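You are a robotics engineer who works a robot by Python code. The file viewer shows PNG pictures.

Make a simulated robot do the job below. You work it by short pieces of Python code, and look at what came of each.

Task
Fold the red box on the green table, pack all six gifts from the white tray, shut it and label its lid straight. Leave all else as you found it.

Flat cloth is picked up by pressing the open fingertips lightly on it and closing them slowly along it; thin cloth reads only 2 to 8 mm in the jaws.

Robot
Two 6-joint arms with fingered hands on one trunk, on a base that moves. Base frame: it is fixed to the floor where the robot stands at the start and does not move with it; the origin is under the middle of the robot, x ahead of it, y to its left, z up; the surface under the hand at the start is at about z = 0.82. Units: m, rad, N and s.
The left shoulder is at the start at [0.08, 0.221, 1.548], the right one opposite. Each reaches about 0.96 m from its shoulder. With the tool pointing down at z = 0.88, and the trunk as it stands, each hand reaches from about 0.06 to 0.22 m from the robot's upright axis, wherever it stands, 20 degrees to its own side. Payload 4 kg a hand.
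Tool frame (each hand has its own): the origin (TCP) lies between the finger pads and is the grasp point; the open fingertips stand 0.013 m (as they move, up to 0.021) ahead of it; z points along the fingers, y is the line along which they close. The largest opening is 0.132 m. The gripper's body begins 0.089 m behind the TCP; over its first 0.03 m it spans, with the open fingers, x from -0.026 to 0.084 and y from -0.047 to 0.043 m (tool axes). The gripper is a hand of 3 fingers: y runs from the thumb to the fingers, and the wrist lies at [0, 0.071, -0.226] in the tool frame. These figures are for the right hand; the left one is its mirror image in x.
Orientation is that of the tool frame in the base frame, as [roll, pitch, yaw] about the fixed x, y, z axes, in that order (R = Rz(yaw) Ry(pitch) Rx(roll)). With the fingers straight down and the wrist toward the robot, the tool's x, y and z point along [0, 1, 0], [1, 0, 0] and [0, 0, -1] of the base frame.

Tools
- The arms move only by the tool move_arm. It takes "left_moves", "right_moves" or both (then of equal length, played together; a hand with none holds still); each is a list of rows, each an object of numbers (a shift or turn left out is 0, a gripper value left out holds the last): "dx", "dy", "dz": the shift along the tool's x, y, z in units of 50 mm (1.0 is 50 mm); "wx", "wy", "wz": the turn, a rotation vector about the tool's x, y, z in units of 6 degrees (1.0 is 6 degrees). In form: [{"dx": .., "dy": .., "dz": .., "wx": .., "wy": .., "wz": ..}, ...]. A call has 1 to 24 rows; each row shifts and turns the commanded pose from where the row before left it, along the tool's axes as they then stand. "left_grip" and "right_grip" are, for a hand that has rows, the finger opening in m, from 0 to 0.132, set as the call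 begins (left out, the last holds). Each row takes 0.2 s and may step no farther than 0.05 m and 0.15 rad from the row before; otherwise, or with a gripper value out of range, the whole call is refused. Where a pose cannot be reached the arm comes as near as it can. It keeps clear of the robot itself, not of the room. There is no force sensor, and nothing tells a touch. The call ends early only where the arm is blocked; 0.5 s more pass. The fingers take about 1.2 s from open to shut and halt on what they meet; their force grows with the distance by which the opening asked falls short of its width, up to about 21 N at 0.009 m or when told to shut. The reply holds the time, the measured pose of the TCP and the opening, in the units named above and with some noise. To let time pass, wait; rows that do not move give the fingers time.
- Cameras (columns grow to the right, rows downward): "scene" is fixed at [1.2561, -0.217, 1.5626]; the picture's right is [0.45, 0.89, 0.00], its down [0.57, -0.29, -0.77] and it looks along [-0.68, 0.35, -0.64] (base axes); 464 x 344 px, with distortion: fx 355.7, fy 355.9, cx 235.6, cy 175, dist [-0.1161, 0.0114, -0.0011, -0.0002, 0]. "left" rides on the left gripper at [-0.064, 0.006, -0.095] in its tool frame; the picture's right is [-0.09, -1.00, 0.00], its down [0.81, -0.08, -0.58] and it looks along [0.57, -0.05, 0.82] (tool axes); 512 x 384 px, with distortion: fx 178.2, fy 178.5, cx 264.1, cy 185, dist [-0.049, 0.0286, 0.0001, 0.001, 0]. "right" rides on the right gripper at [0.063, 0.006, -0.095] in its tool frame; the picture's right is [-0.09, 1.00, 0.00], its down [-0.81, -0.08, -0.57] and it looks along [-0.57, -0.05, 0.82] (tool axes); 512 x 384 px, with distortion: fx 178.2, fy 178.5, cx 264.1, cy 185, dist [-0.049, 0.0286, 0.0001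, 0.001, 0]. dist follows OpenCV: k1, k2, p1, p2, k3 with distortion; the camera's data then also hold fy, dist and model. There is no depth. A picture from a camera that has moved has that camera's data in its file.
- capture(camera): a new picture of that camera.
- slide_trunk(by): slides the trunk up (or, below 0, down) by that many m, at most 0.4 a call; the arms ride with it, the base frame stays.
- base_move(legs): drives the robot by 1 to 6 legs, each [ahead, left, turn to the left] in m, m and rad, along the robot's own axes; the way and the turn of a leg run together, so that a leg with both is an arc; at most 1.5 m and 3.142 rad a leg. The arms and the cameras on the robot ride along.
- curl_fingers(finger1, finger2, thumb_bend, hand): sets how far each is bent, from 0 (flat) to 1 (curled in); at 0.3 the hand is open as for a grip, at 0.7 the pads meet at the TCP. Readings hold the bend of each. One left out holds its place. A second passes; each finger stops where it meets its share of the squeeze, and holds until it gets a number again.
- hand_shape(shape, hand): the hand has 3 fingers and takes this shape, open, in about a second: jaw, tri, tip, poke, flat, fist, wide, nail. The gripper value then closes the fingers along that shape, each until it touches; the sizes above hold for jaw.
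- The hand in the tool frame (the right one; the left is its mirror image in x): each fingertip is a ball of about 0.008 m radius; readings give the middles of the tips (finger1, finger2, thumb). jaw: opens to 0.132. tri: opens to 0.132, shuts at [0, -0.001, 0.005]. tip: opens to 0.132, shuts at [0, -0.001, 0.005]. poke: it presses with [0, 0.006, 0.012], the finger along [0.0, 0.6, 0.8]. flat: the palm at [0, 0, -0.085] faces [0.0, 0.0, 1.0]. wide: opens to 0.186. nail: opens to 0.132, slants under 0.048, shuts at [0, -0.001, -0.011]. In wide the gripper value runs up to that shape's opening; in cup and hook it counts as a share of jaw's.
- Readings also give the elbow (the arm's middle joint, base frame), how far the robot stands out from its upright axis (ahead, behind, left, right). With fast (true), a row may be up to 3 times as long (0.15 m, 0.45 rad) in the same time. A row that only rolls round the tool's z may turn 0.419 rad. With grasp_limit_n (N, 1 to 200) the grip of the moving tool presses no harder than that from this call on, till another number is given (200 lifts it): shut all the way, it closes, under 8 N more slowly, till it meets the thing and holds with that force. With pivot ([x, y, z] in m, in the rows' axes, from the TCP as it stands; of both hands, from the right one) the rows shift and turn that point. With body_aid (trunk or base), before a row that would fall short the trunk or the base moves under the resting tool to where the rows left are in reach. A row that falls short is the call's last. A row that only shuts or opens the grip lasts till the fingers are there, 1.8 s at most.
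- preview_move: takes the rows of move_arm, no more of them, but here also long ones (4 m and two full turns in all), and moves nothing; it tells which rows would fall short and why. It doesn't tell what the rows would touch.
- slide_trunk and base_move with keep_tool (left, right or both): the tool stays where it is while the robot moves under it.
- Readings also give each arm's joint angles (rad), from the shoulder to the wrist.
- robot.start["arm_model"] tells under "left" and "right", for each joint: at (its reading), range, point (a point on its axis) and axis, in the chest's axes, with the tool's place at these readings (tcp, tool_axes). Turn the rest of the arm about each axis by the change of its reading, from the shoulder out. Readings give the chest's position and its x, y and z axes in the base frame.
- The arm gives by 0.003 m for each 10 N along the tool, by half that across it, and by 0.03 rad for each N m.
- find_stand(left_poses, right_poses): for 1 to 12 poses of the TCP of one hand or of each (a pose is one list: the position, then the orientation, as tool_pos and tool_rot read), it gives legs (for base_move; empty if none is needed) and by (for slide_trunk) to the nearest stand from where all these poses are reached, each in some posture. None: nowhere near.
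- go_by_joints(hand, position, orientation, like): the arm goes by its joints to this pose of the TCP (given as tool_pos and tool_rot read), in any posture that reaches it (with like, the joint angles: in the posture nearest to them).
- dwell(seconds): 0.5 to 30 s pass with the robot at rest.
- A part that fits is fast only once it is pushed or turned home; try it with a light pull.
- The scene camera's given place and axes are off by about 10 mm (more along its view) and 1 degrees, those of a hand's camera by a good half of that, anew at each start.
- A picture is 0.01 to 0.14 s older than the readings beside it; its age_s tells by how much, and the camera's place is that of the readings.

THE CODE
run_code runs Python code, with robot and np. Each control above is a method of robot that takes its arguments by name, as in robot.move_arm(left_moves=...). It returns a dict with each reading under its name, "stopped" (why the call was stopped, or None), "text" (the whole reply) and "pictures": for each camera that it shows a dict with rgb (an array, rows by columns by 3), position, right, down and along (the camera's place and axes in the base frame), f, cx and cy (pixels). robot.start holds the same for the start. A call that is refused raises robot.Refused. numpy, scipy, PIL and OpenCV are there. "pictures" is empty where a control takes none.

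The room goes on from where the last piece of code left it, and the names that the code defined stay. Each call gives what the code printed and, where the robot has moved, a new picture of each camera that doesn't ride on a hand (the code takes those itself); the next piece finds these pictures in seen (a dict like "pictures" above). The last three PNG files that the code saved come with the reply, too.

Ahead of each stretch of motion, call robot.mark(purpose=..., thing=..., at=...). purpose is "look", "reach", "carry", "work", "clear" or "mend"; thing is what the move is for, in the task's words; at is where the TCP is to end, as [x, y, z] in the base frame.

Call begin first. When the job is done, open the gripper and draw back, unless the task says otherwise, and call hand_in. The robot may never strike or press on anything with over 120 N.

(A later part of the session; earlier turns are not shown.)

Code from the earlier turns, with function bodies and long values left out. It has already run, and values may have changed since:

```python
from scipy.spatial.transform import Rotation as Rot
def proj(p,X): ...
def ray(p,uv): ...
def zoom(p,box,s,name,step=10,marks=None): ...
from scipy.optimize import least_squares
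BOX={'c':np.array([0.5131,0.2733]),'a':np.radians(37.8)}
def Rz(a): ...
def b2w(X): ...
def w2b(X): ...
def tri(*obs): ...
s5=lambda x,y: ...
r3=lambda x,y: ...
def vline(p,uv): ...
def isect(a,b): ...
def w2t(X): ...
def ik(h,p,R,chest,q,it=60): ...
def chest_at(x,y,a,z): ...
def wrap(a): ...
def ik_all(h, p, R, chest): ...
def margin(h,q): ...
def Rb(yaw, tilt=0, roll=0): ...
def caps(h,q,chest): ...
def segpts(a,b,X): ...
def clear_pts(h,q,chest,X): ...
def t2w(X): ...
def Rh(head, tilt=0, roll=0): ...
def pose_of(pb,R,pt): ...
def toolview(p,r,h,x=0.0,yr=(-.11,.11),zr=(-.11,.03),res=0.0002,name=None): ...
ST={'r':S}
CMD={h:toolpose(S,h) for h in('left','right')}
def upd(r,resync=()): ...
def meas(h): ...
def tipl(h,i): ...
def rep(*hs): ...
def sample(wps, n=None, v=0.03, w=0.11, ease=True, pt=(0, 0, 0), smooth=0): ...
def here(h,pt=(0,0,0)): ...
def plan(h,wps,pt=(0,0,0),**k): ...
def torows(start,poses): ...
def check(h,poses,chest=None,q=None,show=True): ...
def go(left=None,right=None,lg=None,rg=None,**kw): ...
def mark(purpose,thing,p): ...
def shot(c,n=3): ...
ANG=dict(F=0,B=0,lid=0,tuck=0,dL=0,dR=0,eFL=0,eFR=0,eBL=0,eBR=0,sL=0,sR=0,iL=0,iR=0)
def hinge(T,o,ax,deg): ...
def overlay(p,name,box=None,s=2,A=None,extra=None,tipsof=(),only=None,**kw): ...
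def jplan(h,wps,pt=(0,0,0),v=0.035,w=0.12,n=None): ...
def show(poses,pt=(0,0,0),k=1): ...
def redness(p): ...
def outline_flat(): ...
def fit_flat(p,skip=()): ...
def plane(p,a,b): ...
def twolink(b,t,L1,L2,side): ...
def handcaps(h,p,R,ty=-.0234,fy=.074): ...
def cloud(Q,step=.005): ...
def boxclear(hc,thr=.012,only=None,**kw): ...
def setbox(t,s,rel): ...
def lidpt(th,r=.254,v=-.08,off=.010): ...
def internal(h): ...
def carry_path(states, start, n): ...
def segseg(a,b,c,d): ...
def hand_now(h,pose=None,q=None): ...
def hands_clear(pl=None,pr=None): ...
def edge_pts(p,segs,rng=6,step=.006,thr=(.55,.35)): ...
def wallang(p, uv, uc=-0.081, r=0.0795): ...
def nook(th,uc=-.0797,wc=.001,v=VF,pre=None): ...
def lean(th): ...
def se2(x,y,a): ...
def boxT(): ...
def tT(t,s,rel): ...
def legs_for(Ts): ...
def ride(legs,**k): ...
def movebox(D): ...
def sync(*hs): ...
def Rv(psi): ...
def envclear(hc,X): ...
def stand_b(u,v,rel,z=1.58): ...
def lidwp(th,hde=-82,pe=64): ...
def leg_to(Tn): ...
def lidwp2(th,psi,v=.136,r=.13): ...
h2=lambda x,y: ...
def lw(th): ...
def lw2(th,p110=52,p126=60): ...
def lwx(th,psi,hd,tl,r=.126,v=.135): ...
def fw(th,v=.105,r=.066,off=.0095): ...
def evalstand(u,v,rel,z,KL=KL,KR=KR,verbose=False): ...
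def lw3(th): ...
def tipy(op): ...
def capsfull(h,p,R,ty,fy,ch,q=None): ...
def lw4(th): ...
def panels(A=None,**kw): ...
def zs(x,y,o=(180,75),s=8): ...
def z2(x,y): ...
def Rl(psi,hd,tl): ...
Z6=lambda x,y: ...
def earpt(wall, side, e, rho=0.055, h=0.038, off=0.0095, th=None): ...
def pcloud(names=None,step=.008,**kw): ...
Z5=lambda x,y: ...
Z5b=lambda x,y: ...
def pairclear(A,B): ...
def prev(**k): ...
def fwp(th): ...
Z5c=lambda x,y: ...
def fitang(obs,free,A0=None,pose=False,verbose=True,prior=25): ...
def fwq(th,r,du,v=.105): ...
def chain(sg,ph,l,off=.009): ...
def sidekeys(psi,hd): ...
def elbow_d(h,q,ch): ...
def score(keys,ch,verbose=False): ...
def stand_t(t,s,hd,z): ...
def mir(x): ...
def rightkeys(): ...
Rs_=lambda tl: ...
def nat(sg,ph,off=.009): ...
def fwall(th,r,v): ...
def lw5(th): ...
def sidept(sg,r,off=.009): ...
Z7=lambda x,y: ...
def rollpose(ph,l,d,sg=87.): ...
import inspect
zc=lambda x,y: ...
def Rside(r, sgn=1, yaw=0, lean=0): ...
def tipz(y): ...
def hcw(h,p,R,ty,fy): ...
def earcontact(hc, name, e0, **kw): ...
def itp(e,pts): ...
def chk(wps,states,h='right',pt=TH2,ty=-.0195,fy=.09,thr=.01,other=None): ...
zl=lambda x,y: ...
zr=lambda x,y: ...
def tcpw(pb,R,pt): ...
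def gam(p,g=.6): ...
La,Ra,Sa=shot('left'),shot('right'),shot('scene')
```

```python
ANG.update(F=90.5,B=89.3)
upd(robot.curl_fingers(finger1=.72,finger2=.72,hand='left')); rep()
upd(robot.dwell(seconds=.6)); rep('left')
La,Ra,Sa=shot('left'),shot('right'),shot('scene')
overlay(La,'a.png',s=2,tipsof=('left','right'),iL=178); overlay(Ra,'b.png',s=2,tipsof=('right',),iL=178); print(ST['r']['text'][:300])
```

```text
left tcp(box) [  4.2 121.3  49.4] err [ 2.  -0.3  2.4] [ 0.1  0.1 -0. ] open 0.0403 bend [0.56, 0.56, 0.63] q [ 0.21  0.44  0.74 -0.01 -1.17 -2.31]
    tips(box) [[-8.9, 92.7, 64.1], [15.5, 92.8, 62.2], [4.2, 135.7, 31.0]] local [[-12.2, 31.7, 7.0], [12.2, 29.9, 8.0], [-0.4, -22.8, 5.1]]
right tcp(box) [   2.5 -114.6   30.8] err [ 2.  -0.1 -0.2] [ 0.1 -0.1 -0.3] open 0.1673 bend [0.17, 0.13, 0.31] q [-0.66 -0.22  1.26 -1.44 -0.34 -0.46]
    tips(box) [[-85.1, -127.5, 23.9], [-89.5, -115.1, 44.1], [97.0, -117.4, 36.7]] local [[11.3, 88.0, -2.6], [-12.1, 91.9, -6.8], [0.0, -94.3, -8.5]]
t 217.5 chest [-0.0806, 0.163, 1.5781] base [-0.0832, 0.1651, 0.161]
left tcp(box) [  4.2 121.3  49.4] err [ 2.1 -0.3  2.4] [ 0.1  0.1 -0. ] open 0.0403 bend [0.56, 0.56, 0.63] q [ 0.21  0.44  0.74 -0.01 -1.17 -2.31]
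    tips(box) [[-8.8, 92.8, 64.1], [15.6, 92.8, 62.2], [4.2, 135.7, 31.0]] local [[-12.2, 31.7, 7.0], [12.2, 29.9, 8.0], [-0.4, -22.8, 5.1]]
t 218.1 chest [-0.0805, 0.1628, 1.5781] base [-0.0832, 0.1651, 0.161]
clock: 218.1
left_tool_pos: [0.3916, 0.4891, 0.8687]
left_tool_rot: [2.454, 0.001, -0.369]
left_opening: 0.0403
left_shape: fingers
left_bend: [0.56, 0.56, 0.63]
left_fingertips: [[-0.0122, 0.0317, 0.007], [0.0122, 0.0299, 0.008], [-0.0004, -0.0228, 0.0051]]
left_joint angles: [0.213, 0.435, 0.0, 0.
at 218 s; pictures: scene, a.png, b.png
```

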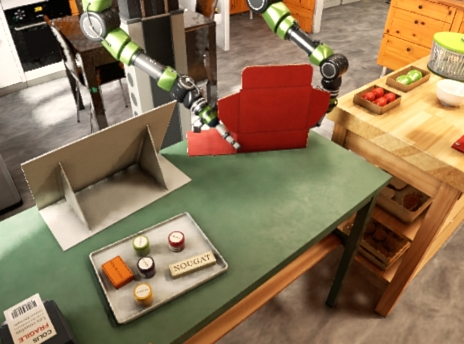

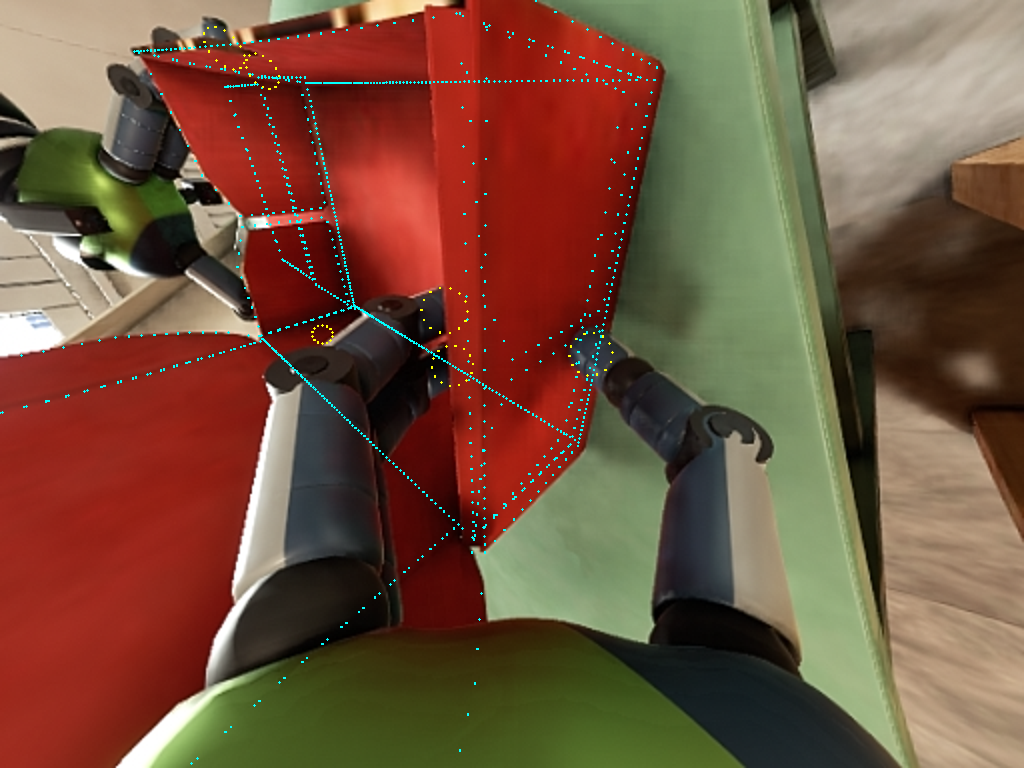

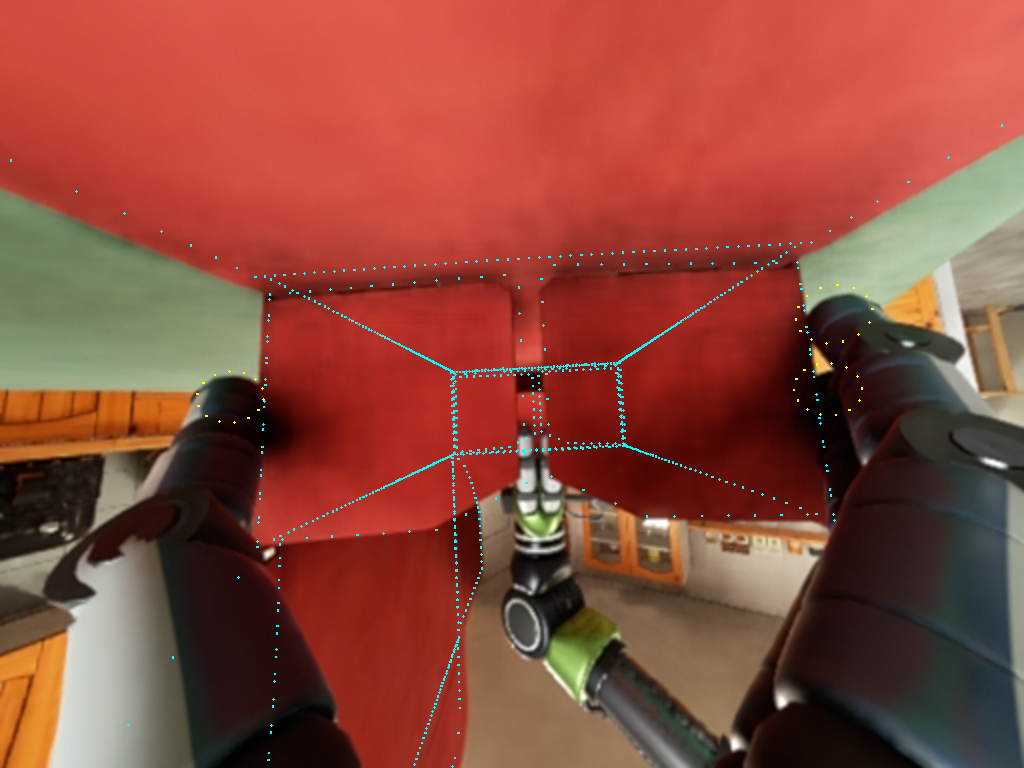

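```python
La=shot('left',6); Ra=shot('right',6)
zoom(gam(La,.8),(190,0,340,80),7,'a.png'); zoom(gam(La,.7),(200,210,310,300),9,'b.png'); zoom(gam(Ra,.7),(235,165,300,265),9,'c.png')
```

```text
at 218 s; pictures: a.png, b.png, c.png
```

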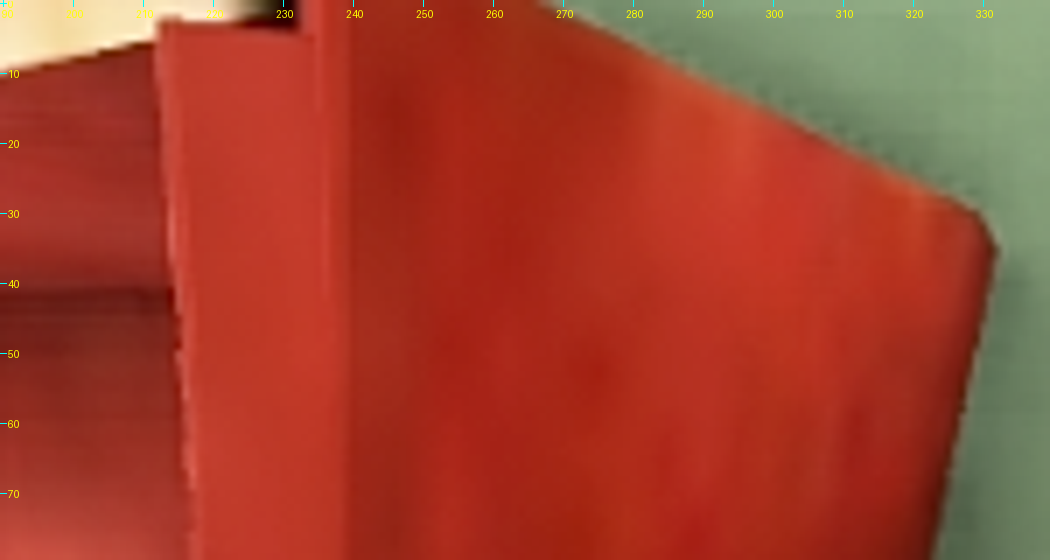

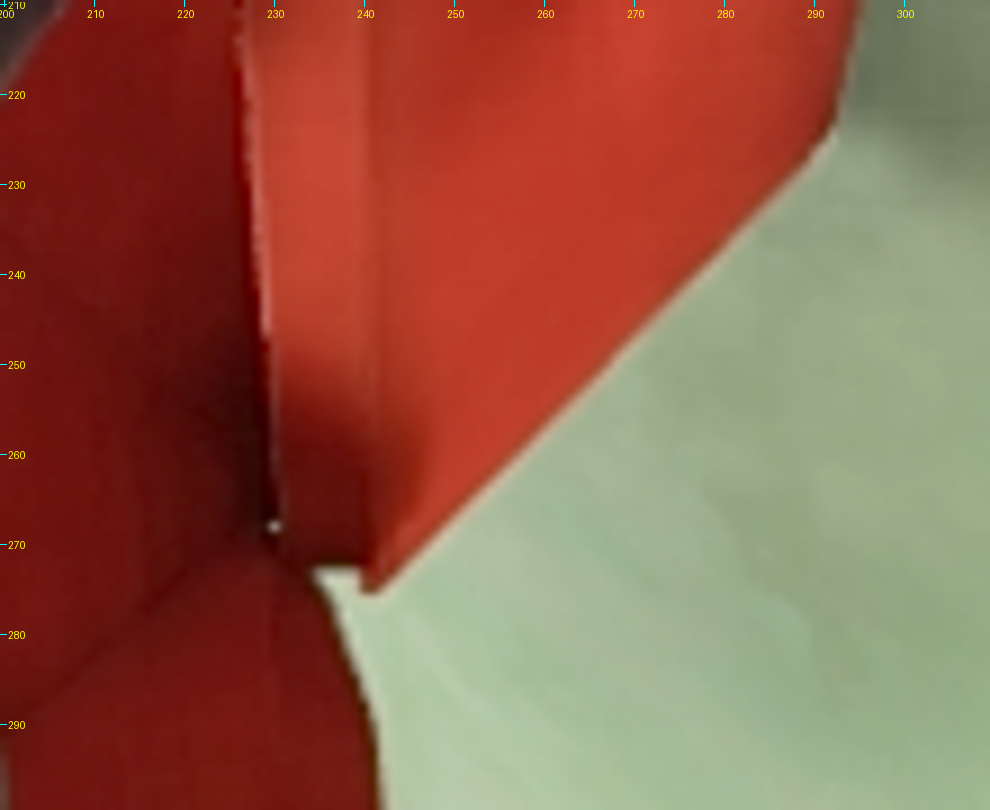

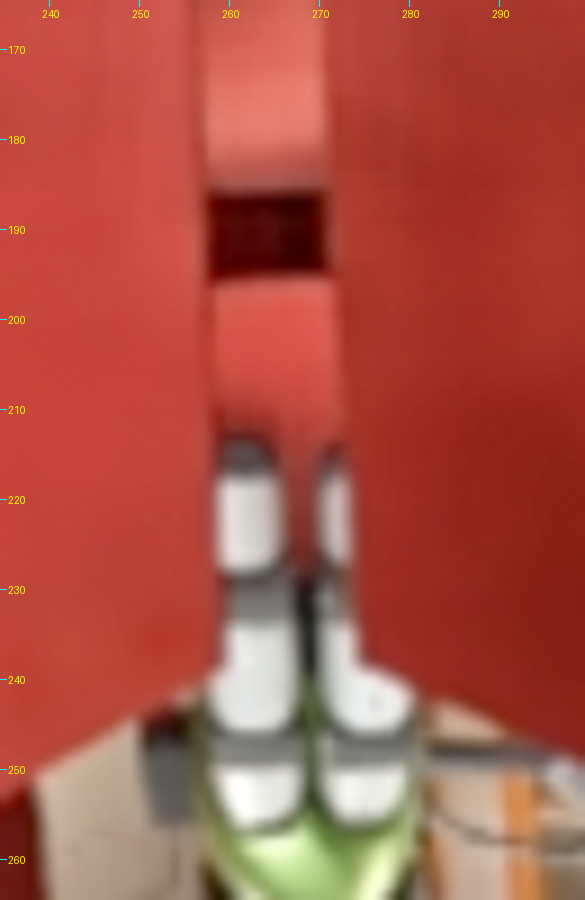

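```python
def seg_u(p,uv1,uv2,L):
    c,d=ray(p,[uv1,uv2]); c=w2b(c); d=d@Rz(BOX['a'])
    # points c+a*d0, c+b*d1 with the same height and L apart
    k=d[0,2]/d[1,2]; e=k*d[1]-d[0]; a=L/np.linalg.norm(e); return np.round((c+a*d[0])*1000,1),np.round((c+a*k*d[1])*1000,1)
print('cam',np.round(w2b(La['position'])*1000,1))
print('spine inner edge',seg_u(La,(211.8,2.5),(230.8,272.2),.160))
print('spine outer edge',seg_u(La,(232.5,4.3),(239.6,272.4),.160))
print('side wall foot',seg_u(La,(331,31.5),(292,225),.168))
for q in[(239,30),(240.3,230),(241.5,275)]:
    c,d=ray(La,[q]); c=w2b(c); d=d[0]@Rz(BOX['a']); print(q,np.round((c+d*(.081-c[2])/d[2])*1000,1))
c,d=ray(Ra,[(264,195.5),(264,185.7)]); c=w2b(c); d=d@Rz(BOX['a']); print(np.round(c*1000,1))
for v in(.07,.08,.123): print(v,[np.round((c+x*(v-c[1])/x[1])*1000,1) for x in d])
```

```text
cam [-64.2 187.3 136.9]
spine inner edge (array([-80.1, 121. ,  86.3]), array([ 79.9, 122.4,  86.3]))
spine outer edge (array([-80.3, 125.8,  81.6]), array([ 79.7, 128. ,  81.6]))
side wall foot (array([-84.7, 126.7,   2. ]), array([ 83.3, 129.9,   2. ]))
(239, 30) [-73.9 128.3  81. ]
(240.3, 230) [ 27.5 128.7  81. ]
(241.5, 275) [ 82.5 129.7  81. ]
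[  -0.1 -225.    47. ]
0.07 [array([ 6.2, 70. , 27.9]), array([ 5.4, 70. , 11.6])]
0.08 [array([ 6.4, 80. , 27.3]), array([ 5.5, 80. , 10.5])]
0.123 [array([  7.4, 123. ,  24.5]), array([  6.3, 123. ,   5.3])]
at 218 s; pictures: none, as the robot has not moved
```

```python
p,R=CMD['right']; P1=[(p+Rz(BOX['a'])@np.array([.0012,0,0]),R)]*4
go(right=P1,rg=.171); rep()
La,Ra=shot('left'),shot('right')
overlay(La,'a.png',s=2,tipsof=('left','right'),iL=178); overlay(Ra,'b.png',s=2,tipsof=('right',),iL=178)
```

```text
left tcp(box) [  4.1 121.5  49.3] err [ 2.  -0.2  2.3] [-0.  0. -0.] open 0.0401 bend [0.56, 0.56, 0.63] q [ 0.21  0.44  0.74 -0.01 -1.17 -2.31]
    tips(box) [[-9.0, 92.9, 64.1], [15.5, 93.0, 62.2], [4.1, 135.8, 30.9]] local [[-12.2, 31.7, 7.0], [12.2, 29.9, 8.0], [-0.4, -22.8, 5.1]]
right tcp(box) [   2.4 -113.4   29.9] err [ 0.7  1.1 -1.1] [ 0.1 -0.1 -0.1] open 0.1716 bend [0.16, 0.1, 0.31] q [-0.65 -0.21  1.26 -1.44 -0.33 -0.46]
    tips(box) [[-86.3, -128.4, 23.9], [-92.1, -115.4, 44.4], [98.5, -116.6, 36.7]] local [[11.9, 89.2, -4.4], [-12.2, 94.5, -8.2], [-0.1, -95.9, -9.9]]
t 219.0 chest [-0.0805, 0.1621, 1.5803] base [-0.0832, 0.1651, 0.161]
at 219 s; pictures: scene, a.png, b.png
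```

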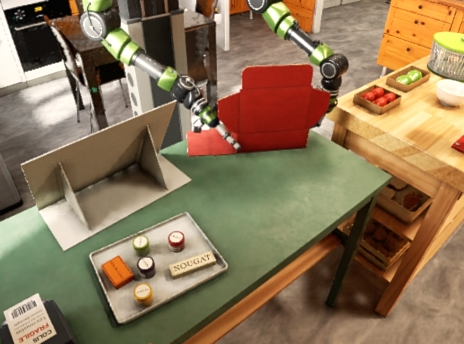

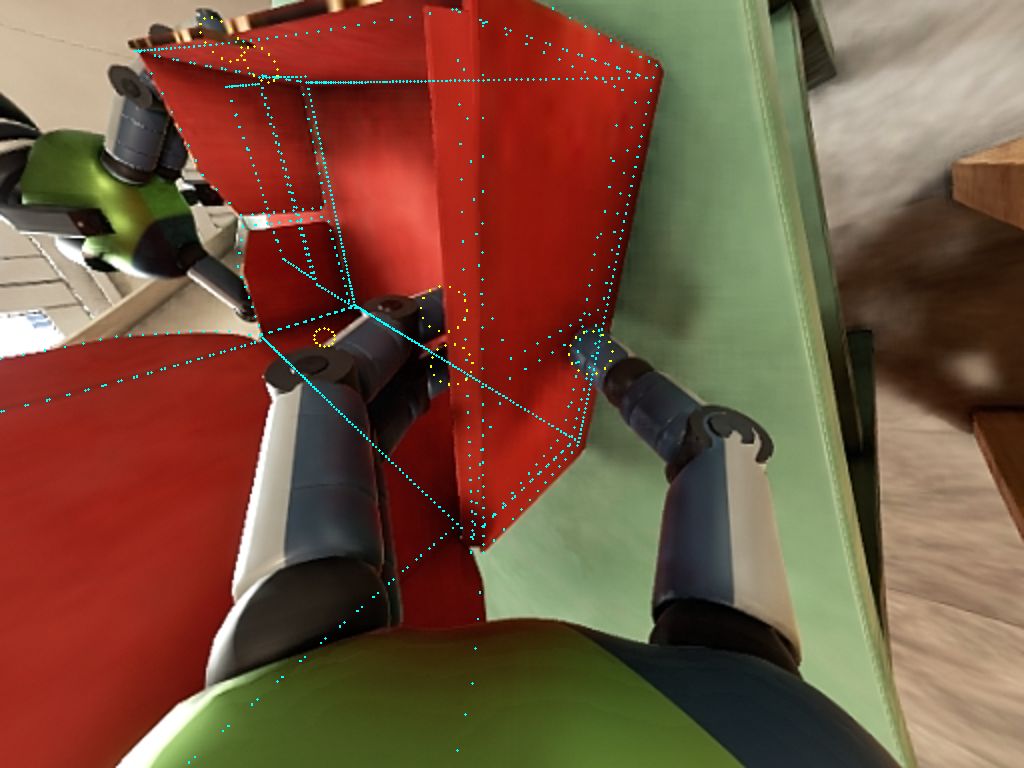

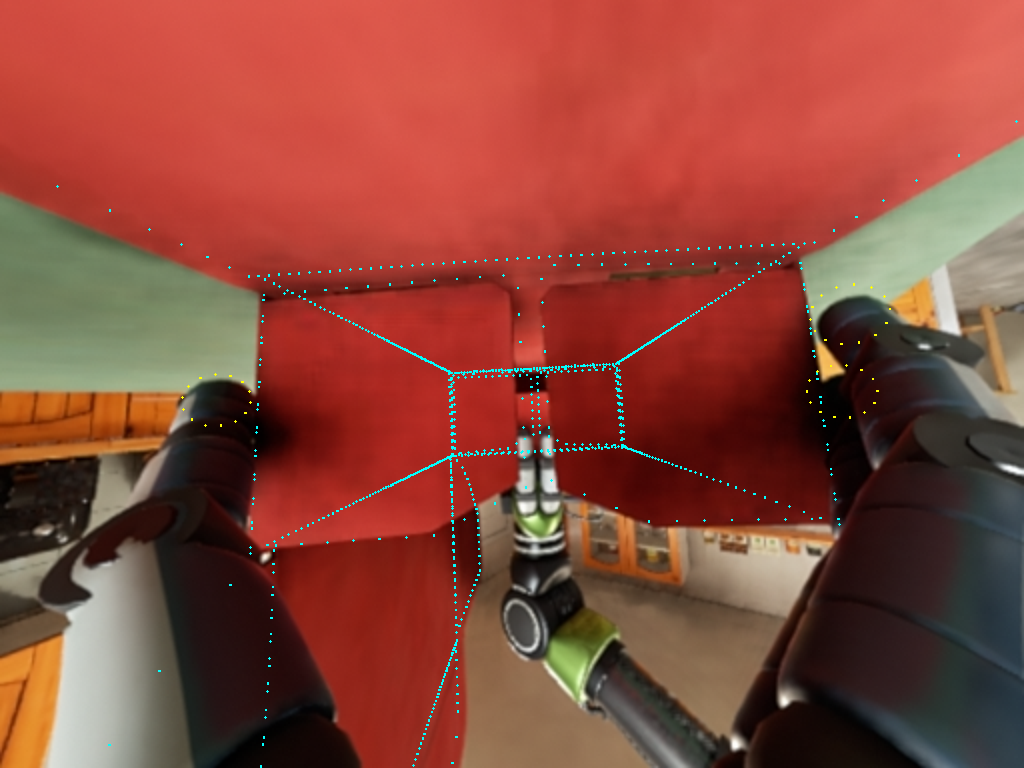

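```python
import linecache
fn=[inspect.getsourcefile(f) or f.__code__.co_filename for f in (shot,rightkeys,gam)]; print(fn)
own=[k for k in linecache.cache if k[:4]==fn[0][:4] and k.startswith('<')]
print(len(own))
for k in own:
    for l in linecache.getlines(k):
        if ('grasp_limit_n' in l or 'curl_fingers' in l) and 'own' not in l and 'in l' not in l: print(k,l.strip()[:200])
```

```text
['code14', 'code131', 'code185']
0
at 219 s; pictures: none, as the robot has not moved
```

```python
go(left=[CMD['left']]*5,lg=.022); rep()
La,Ra=shot('left'),shot('right')
overlay(La,'a.png',s=2,tipsof=('left','right'),iL=178); overlay(Ra,'b.png',s=2,tipsof=('right',),iL=178); print(ST['r']['left_shape'])
```

```text
left tcp(box) [  2.3 121.1  46.5] err [ 0.2 -0.6 -0.5] [-0.   0.   0.1] open 0.0339 bend [0.61, 0.61, 0.52] q [ 0.21  0.43  0.74 -0.01 -1.16 -2.31]
    tips(box) [[-10.6, 102.4, 65.2], [14.4, 101.6, 64.3], [2.9, 141.2, 35.6]] local [[-12.4, 26.6, -2.3], [12.6, 26.1, -1.5], [0.0, -22.5, -4.4]]
right tcp(box) [   2.6 -113.3   29.7] err [ 0.9  1.2 -1.3] [ 0.1 -0.  -0.2] open 0.1705 bend [0.13, 0.12, 0.31] q [-0.65 -0.21  1.26 -1.44 -0.33 -0.46]
    tips(box) [[-89.9, -130.5, 25.8], [-90.2, -113.8, 42.9], [97.3, -115.3, 34.6]] local [[11.8, 93.1, -7.4], [-12.0, 92.7, -6.4], [0.2, -94.6, -7.5]]
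t 221.1 chest [-0.0802, 0.1621, 1.5803] base [-0.0832, 0.1651, 0.161]
nail
at 222 s; pictures: scene, a.png, b.png
```

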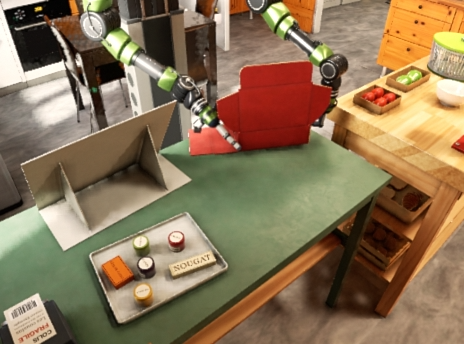

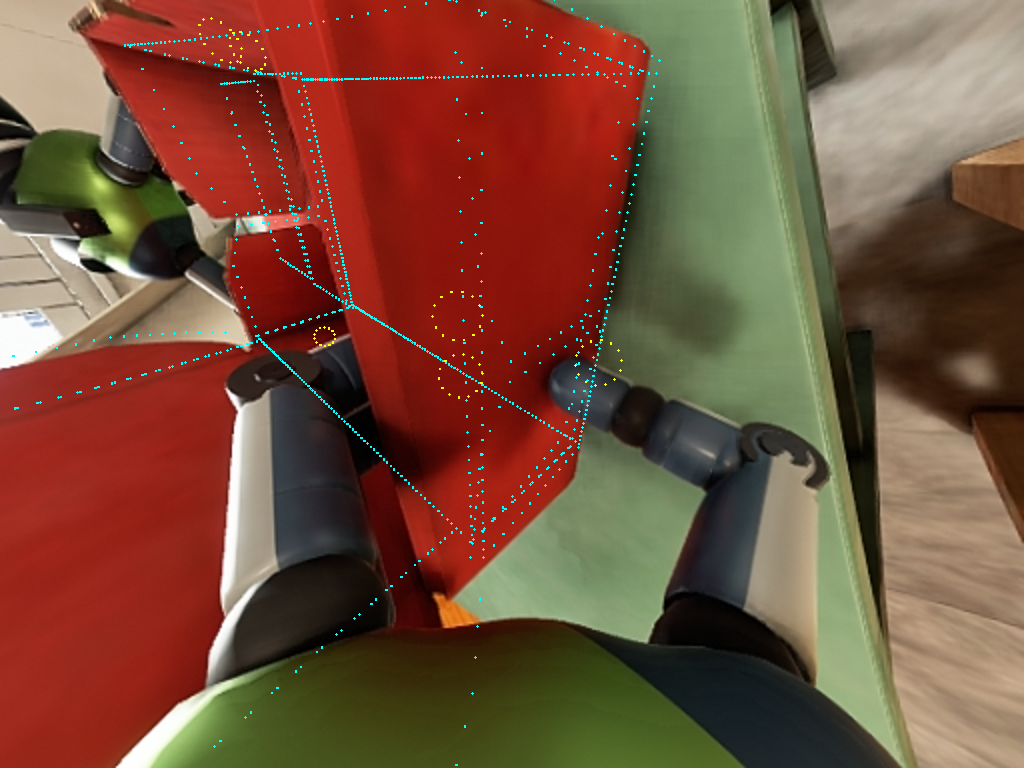

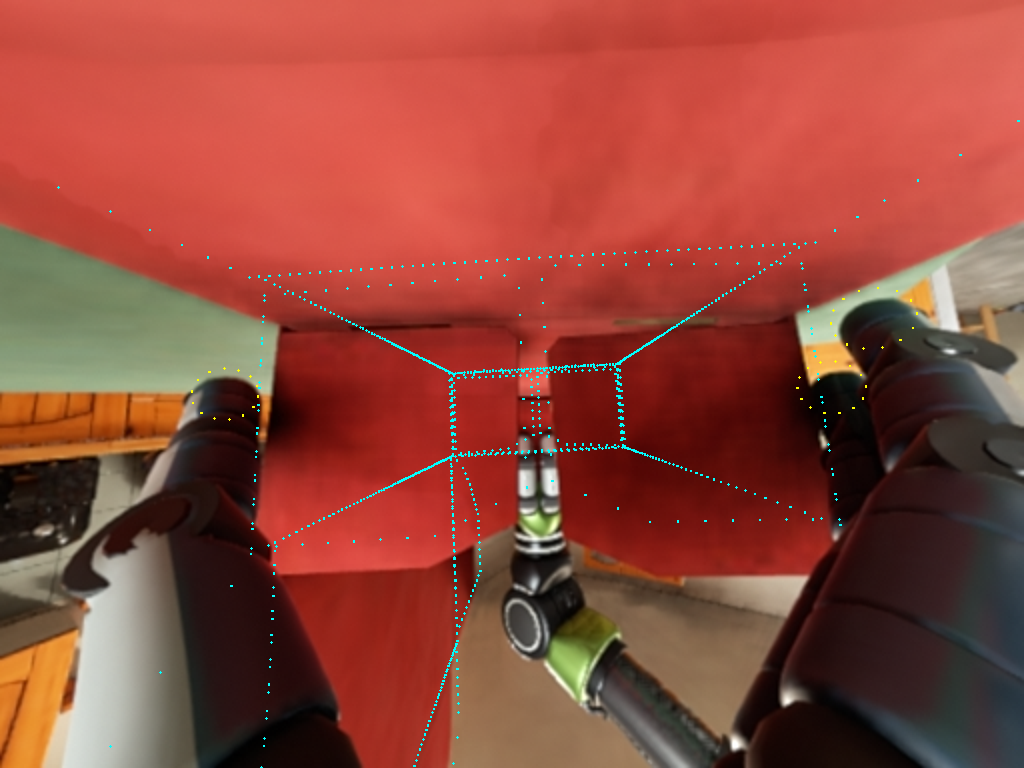

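```python
r=robot.capture(camera='left'); print([k for k in r.keys()]); upd(r); rep()
La,Ra,Sa=shot('left'),shot('right'),shot('scene')
zoom(gam(La,.8),(20,0,350,320),3,'a.png',step=20); zoom(gam(Ra,.7),(100,120,440,320),3,'b.png',step=20); zoom(Sa,(175,50,355,170),6,'c.png')
```

```text
['stopped', 'text', 'taken', 'pictures']
left tcp(box) [  2.3 121.1  46.5] err [ 0.2 -0.6 -0.5] [-0.   0.   0.1] open 0.0339 bend [0.61, 0.61, 0.52] q [ 0.21  0.43  0.74 -0.01 -1.16 -2.31]
    tips(box) [[-10.6, 102.4, 65.2], [14.4, 101.6, 64.3], [2.9, 141.2, 35.6]] local [[-12.4, 26.6, -2.3], [12.6, 26.1, -1.5], [0.0, -22.5, -4.4]]
right tcp(box) [   2.6 -113.3   29.7] err [ 0.9  1.2 -1.3] [ 0.1 -0.  -0.2] open 0.1705 bend [0.13, 0.12, 0.31] q [-0.65 -0.21  1.26 -1.44 -0.33 -0.46]
    tips(box) [[-89.9, -130.5, 25.8], [-90.2, -113.8, 42.9], [97.3, -115.3, 34.6]] local [[11.8, 93.1, -7.4], [-12.0, 92.7, -6.4], [0.2, -94.6, -7.5]]
t 221.1 chest [-0.0802, 0.1621, 1.5803] base [-0.0832, 0.1651, 0.161]
at 222 s; pictures: a.png, b.png, c.png
```

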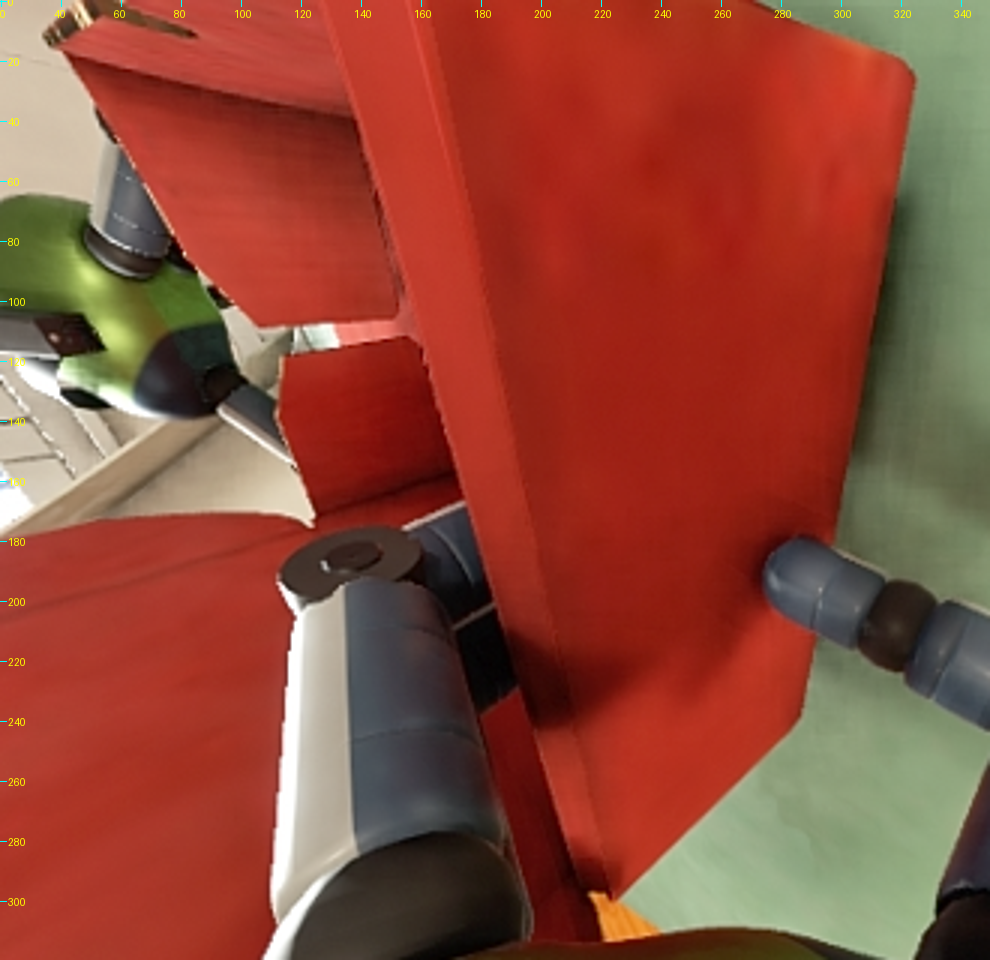

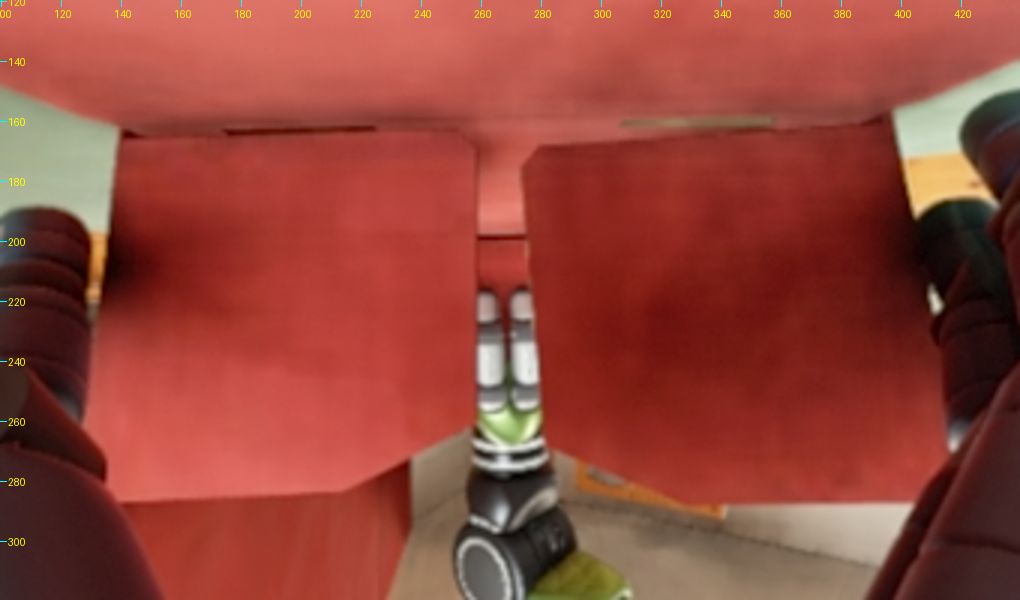

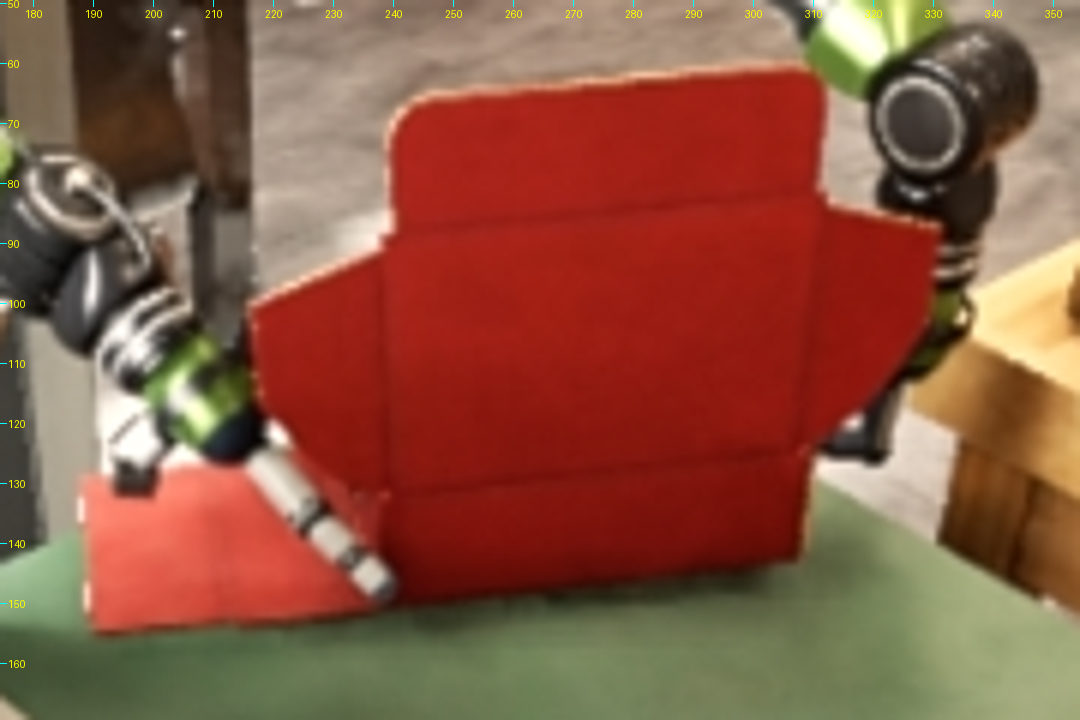

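```python
def fit6(obs,free,A0=None,prior=25):
    A=dict(ANG if A0 is None else A0); pics=[]; x0=np.array([A.get(k,0) for k in free],float); n=len(free)
    for o in obs:
        if not any(o[0] is p for p in pics): pics.append(o[0])
    def f(x):
        A.update(zip(free,x[:n])); Q=panels(A); d=x[n:n+6]; Rr=Rot.from_rotvec(d[3:]).as_matrix(); r=[]
        for p,pn,i,uv in obs:
            k=[j for j,q in enumerate(pics) if q is p][0]; P=np.array(i,float) if pn is None else Q[pn][i]; X=Rr@P+d[:3]+x[n+6+3*k:n+9+3*k]
            e=(proj(p,b2w(X))-uv)/(0.6 if p['f']>300 else 1.3); m=np.linalg.norm(e); r+=list(e if m<2 else e*np.sqrt(4*m-4)/m)
        r+=list(d/[.05,.05,.05,.3,.3,.3]); r+=list(x[n+6:]/.002); r+=list((x[:n]-x0)/prior); return np.array(r)
    s=least_squares(f,np.r_[x0,np.zeros(6+3*len(pics))],x_scale=np.r_[np.ones(n),np.full(6+3*len(pics),.001)]); f(s.x)
    print({k:round(float(A[k]),1) for k in free},'shift',np.round(s.x[n:n+3]*1000,1),'rot',np.round(np.degrees(s.x[n+3:n+6]),1),'\n res',np.round(np.linalg.norm(s.fun[:2*len(obs)].reshape(-1,2),axis=1),1),'cam',np.round(s.x[n+6:]*1000,1))
    return A,s.x[n:n+3],Rot.from_rotvec(s.x[n+3:n+6]).as_matrix()
zl=lambda x,y: zs(x,y,(20,0),3); zr=lambda x,y: zs(x,y,(100,120),3); zc=lambda x,y: zs(x,y,(175,50),6)
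obs=[(La,'sL',0,zl(912,66)),(La,'sL',3,zl(802,715)),(La,'sL',2,zl(612,900)),(La,'eFR',3,zl(258,325)),(La,'eFR',2,zl(393,318)),(La,'eFR',5,zl(62,48)),(La,'eBR',3,zl(283,355)),(La,'eBR',5,zl(315,517)),
(Ra,'B',0,zr(120,128)),(Ra,'F',0,zr(892,110)),(Ra,'eBR',4,zr(342,491)),(Ra,'eFR',4,zr(688,502)),(Ra,'eBR',2,zr(476,148)),(Ra,'eFR',2,zr(523,165)),(Ra,None,(-.0295,-.119,.001),zr(620,123)),(Ra,None,(-.0585,-.119,.001),zr(775,121)),(Ra,None,(0,.115,.002),zr(502,235)),
(Sa,'dR',5,zc(249,307)),(Sa,'dL',5,zc(941,228)),(Sa,'B',3,zc(802,560)),(Sa,'lid',1,zc(383,238))]
A,d,Rr=fit6(obs,['F','B','sL','eFR','eBR'])
for nm,P in(('left foot',(0,.1245,0)),('right foot',(0,-.1245,0)),('front',(-.081,.12,0)),('back',(.081,.12,0))): print(nm,np.round((Rr@np.array(P)+d)*1000,1))
c,dd=ray(La,[zl(800,575)]); print(np.round(w2b(c+dd[0]*.113)*1000,1))
for z in(-.008,-.012,-.016,-.02):
    for y in(-.016,-.02,-.024): print((y,z),np.round(proj(La,meas('left')[0]+meas('left')[1]@np.array([0,y,z])),1),end=' ')
    print()
print(zl(800,575))
```

```text
{'F': 86.8, 'B': 89.5, 'sL': 89.5, 'eFR': 85.6, 'eBR': 87.3} shift [ 1.1  9.2 17.8] rot [3.  2.9 0. ] 
 res [0.1 1.  0.1 0.8 0.3 0.4 0.6 1.7 3.3 2.8 1.8 3.6 1.7 1.3 3.7 2.6 0.3 0.7 0.8 1.4 0.7] cam [-0.3 -0.1 -1.  -1.  -0.6  2.   1.3  0.7 -0.9]
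left foot [  1.2 133.6  24.4]
right foot [   0.9 -115.1   11.1]
front [-79.7 129.   28.2]
back [ 82.1 129.2  20. ]
[  2.  142.2  53.1]
(-0.016, -0.008) [290.1 183.2] (-0.02, -0.008) [295.9 183.7] (-0.024, -0.008) [301.6 184.1] 
(-0.016, -0.012) [290.8 186.7] (-0.02, -0.012) [296.7 187.1] (-0.024, -0.012) [302.6 187.6] 
(-0.016, -0.016) [291.5 190.3] (-0.02, -0.016) [297.6 190.8] (-0.024, -0.016) [303.7 191.3] 
(-0.016, -0.02) [292.2 194.2] (-0.02, -0.02) [298.5 194.6] (-0.024, -0.02) [304.8 195.1] 
[286.1667 191.1667]
at 222 s; pictures: none, as the robot has not moved
```

```python
p,R=CMD['left']; Rw=Rz(BOX['a'])@Rr@Rz(BOX['a']).T
pb=Rr.T@(w2b(p)-d)+np.array([.001,.004,0.0]); Rn=Rw.T@R
print(np.round(w2b(p)*1000,1),np.round(pb*1000,1))
mark('mend','red box',b2w(pb))
P1=plan('left',[(pb,Rn)],n=6); check('left',P1)
go(left=P1); rep()
La,Ra,Sa=shot('left'),shot('right'),shot('scene')
overlay(La,'a.png',s=2,tipsof=('left','right'),iL=178,sL=89.5); overlay(Ra,'b.png',s=2,tipsof=('right',),iL=178); zoom(gam(Ra,.7),(235,165,300,265),9,'c.png')
```

```text
[  2.1 121.6  47. ] [  0.8 117.8  23.3]
left 6 rows: ik err 0.0000 margin 0.29 max step 0.08 stand clear 0.440 (row 0) min|q6| 0.92 end q [ 0.25  0.6   0.33  0.09 -0.92 -2.4 ]
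left tcp(box) [  2.1 117.7  25.2] err [ 1.4 -0.1  1.9] [0.3 0.  0. ] open 0.0138 bend [0.7, 0.71, 0.52] q [ 0.24  0.53  0.48  0.08 -1.   -2.38]
    tips(box) [[-10.9, 111.7, 43.7], [13.0, 112.2, 44.0], [2.2, 137.8, 23.1]] local [[-11.9, 17.5, -9.9], [12.0, 16.1, -10.0], [-0.6, -16.3, -11.9]]
right tcp(box) [   2.6 -113.5   29.8] err [ 0.9  1.  -1.2] [ 0.1 -0.1 -0.1] open 0.1705 bend [0.12, 0.1, 0.32] q [-0.65 -0.21  1.26 -1.44 -0.33 -0.46]
    tips(box) [[-90.2, -131.1, 26.1], [-91.1, -115.3, 43.8], [96.8, -116.5, 36.2]] local [[11.7, 93.5, -7.8], [-12.0, 93.7, -7.9], [0.0, -94.0, -9.3]]
t 223.4 chest [-0.0805, 0.1618, 1.5803] base [-0.0832, 0.1651, 0.161]
at 223 s; pictures: scene, a.png, b.png, c.png
```

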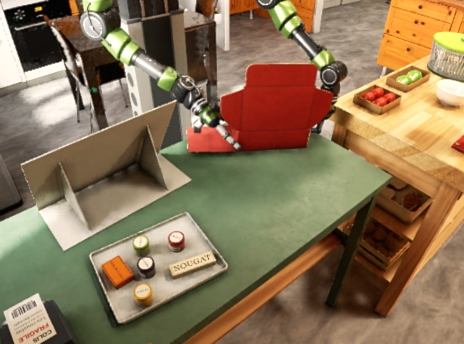

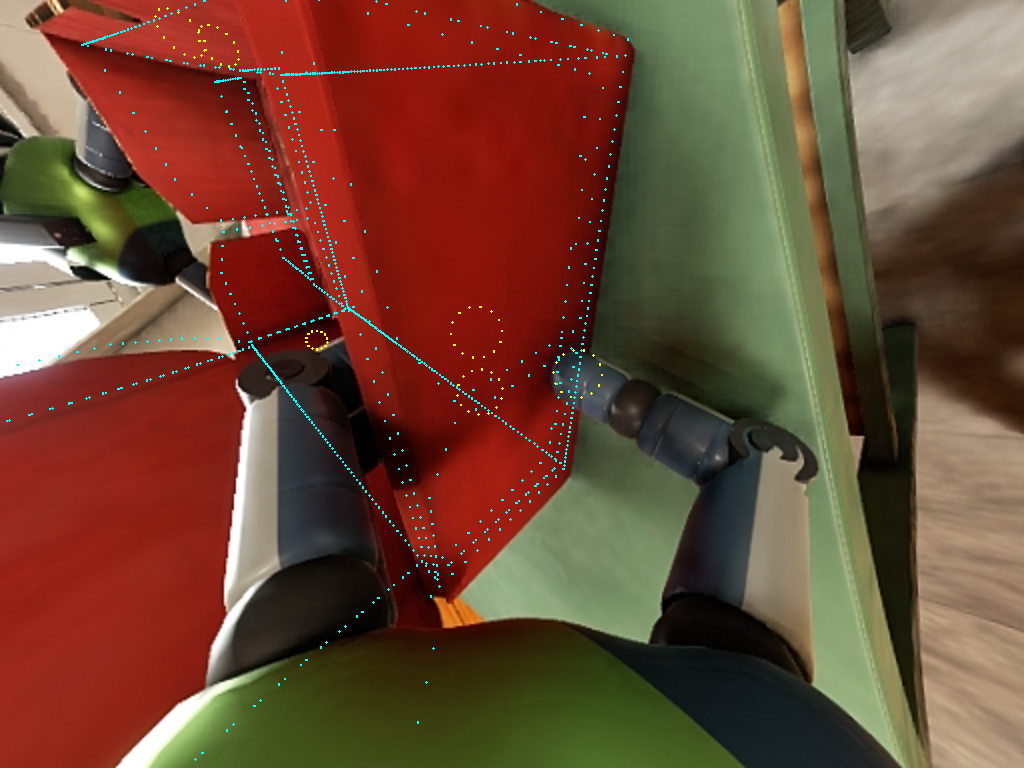

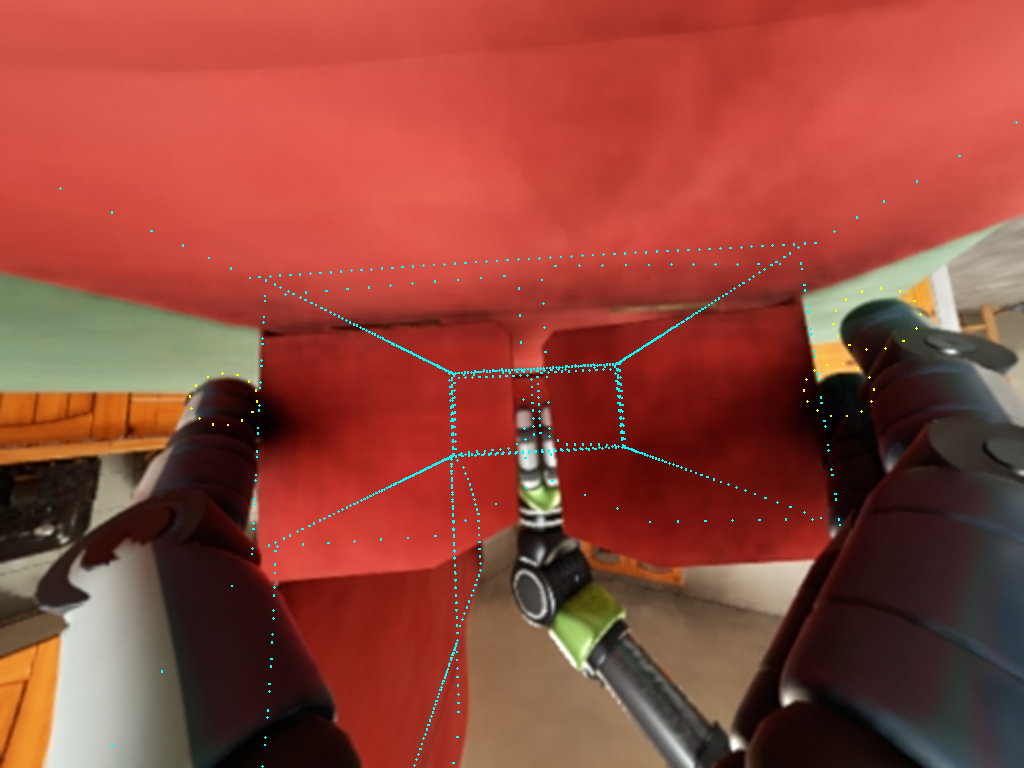

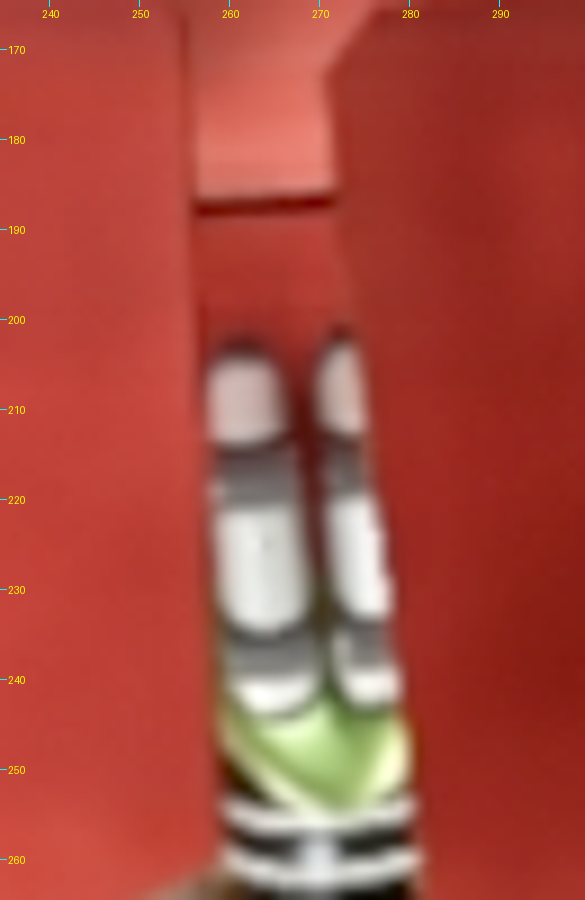

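```python
mark('work','left inner wall of the red box',b2w((0,.125,.02)))
NT=np.array([0,-.015,-.0115])
pt0=w2b(here('left',NT)[0]); print(pt0)
PL=plan('left',[(pt0+[0,0,-.001],Rh(-90,33)),(pt0+[0,0,-.003],Rh(-90,18))],pt=NT,n=10,w=.05); check('left',PL)
pr=w2b(CMD['right'][0]); PR=plan('right',[(pr+[0,0,-.012],CMD['right'][1])],n=4)
go(left=PL,right=PR,lg=0.0); rep(); print(ST['r']['text'][:200])
La,Ra,Sa=shot('left'),shot('right'),shot('scene')
overlay(La,'a.png',s=2,tipsof=('left','right'),iL=178,sL=89.5); overlay(Ra,'b.png',s=2,tipsof=('right',),iL=178); zoom(gam(Ra,.7),(235,165,300,265),9,'c.png')
```

```text
[0.0014 0.1366 0.0217]
left 10 rows: ik err 0.0000 margin 0.38 max step 0.11 stand clear 0.371 (row 9) min|q6| 0.95 end q [ 0.07  0.27  0.92 -0.38 -1.01 -1.97]
left tcp(box) [  2.9 121.   17.4] err [1.5 2.2 5. ] [ 0.1 -0.2  0.3] open 0.0079 bend [0.74, 0.74, 0.56] q [ 0.07  0.25  0.97 -0.38 -1.04 -1.97]
    tips(box) [[-9.8, 114.5, 32.7], [15.1, 114.0, 32.4], [2.1, 135.1, 27.6]] local [[-12.7, 10.8, -12.6], [12.2, 11.3, -12.1], [-0.7, -10.3, -14.0]]
right tcp(box) [   1.2 -115.6   19.7] err [-0.5 -1.1  0.7] [ 0.2 -0.1  0.1] open 0.1712 bend [0.12, 0.12, 0.31] q [-0.65 -0.19  1.2  -1.56 -0.32 -0.34]
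    tips(box) [[-91.5, -133.4, 16.0], [-92.0, -118.0, 33.9], [96.9, -117.8, 25.5]] local [[11.7, 93.5, -7.8], [-11.9, 93.2, -8.2], [0.1, -95.5, -8.6]]
t 226.0 chest [-0.0836, 0.1616, 1.5792] base [-0.0832, 0.1651, 0.161]
clock: 226.0
left_tool_pos: [0.3902, 0.4892, 0.8367]
left_tool_rot: [2.829, -0.003, -0.335]
left_opening: 0.0079
left_shape: nail
left_bend: [0.74, 0.74, 0.56]
left_fingertips: [[-0.0127, 0.0108, -0.0
at 226 s; pictures: scene, a.png, b.png, c.png
```

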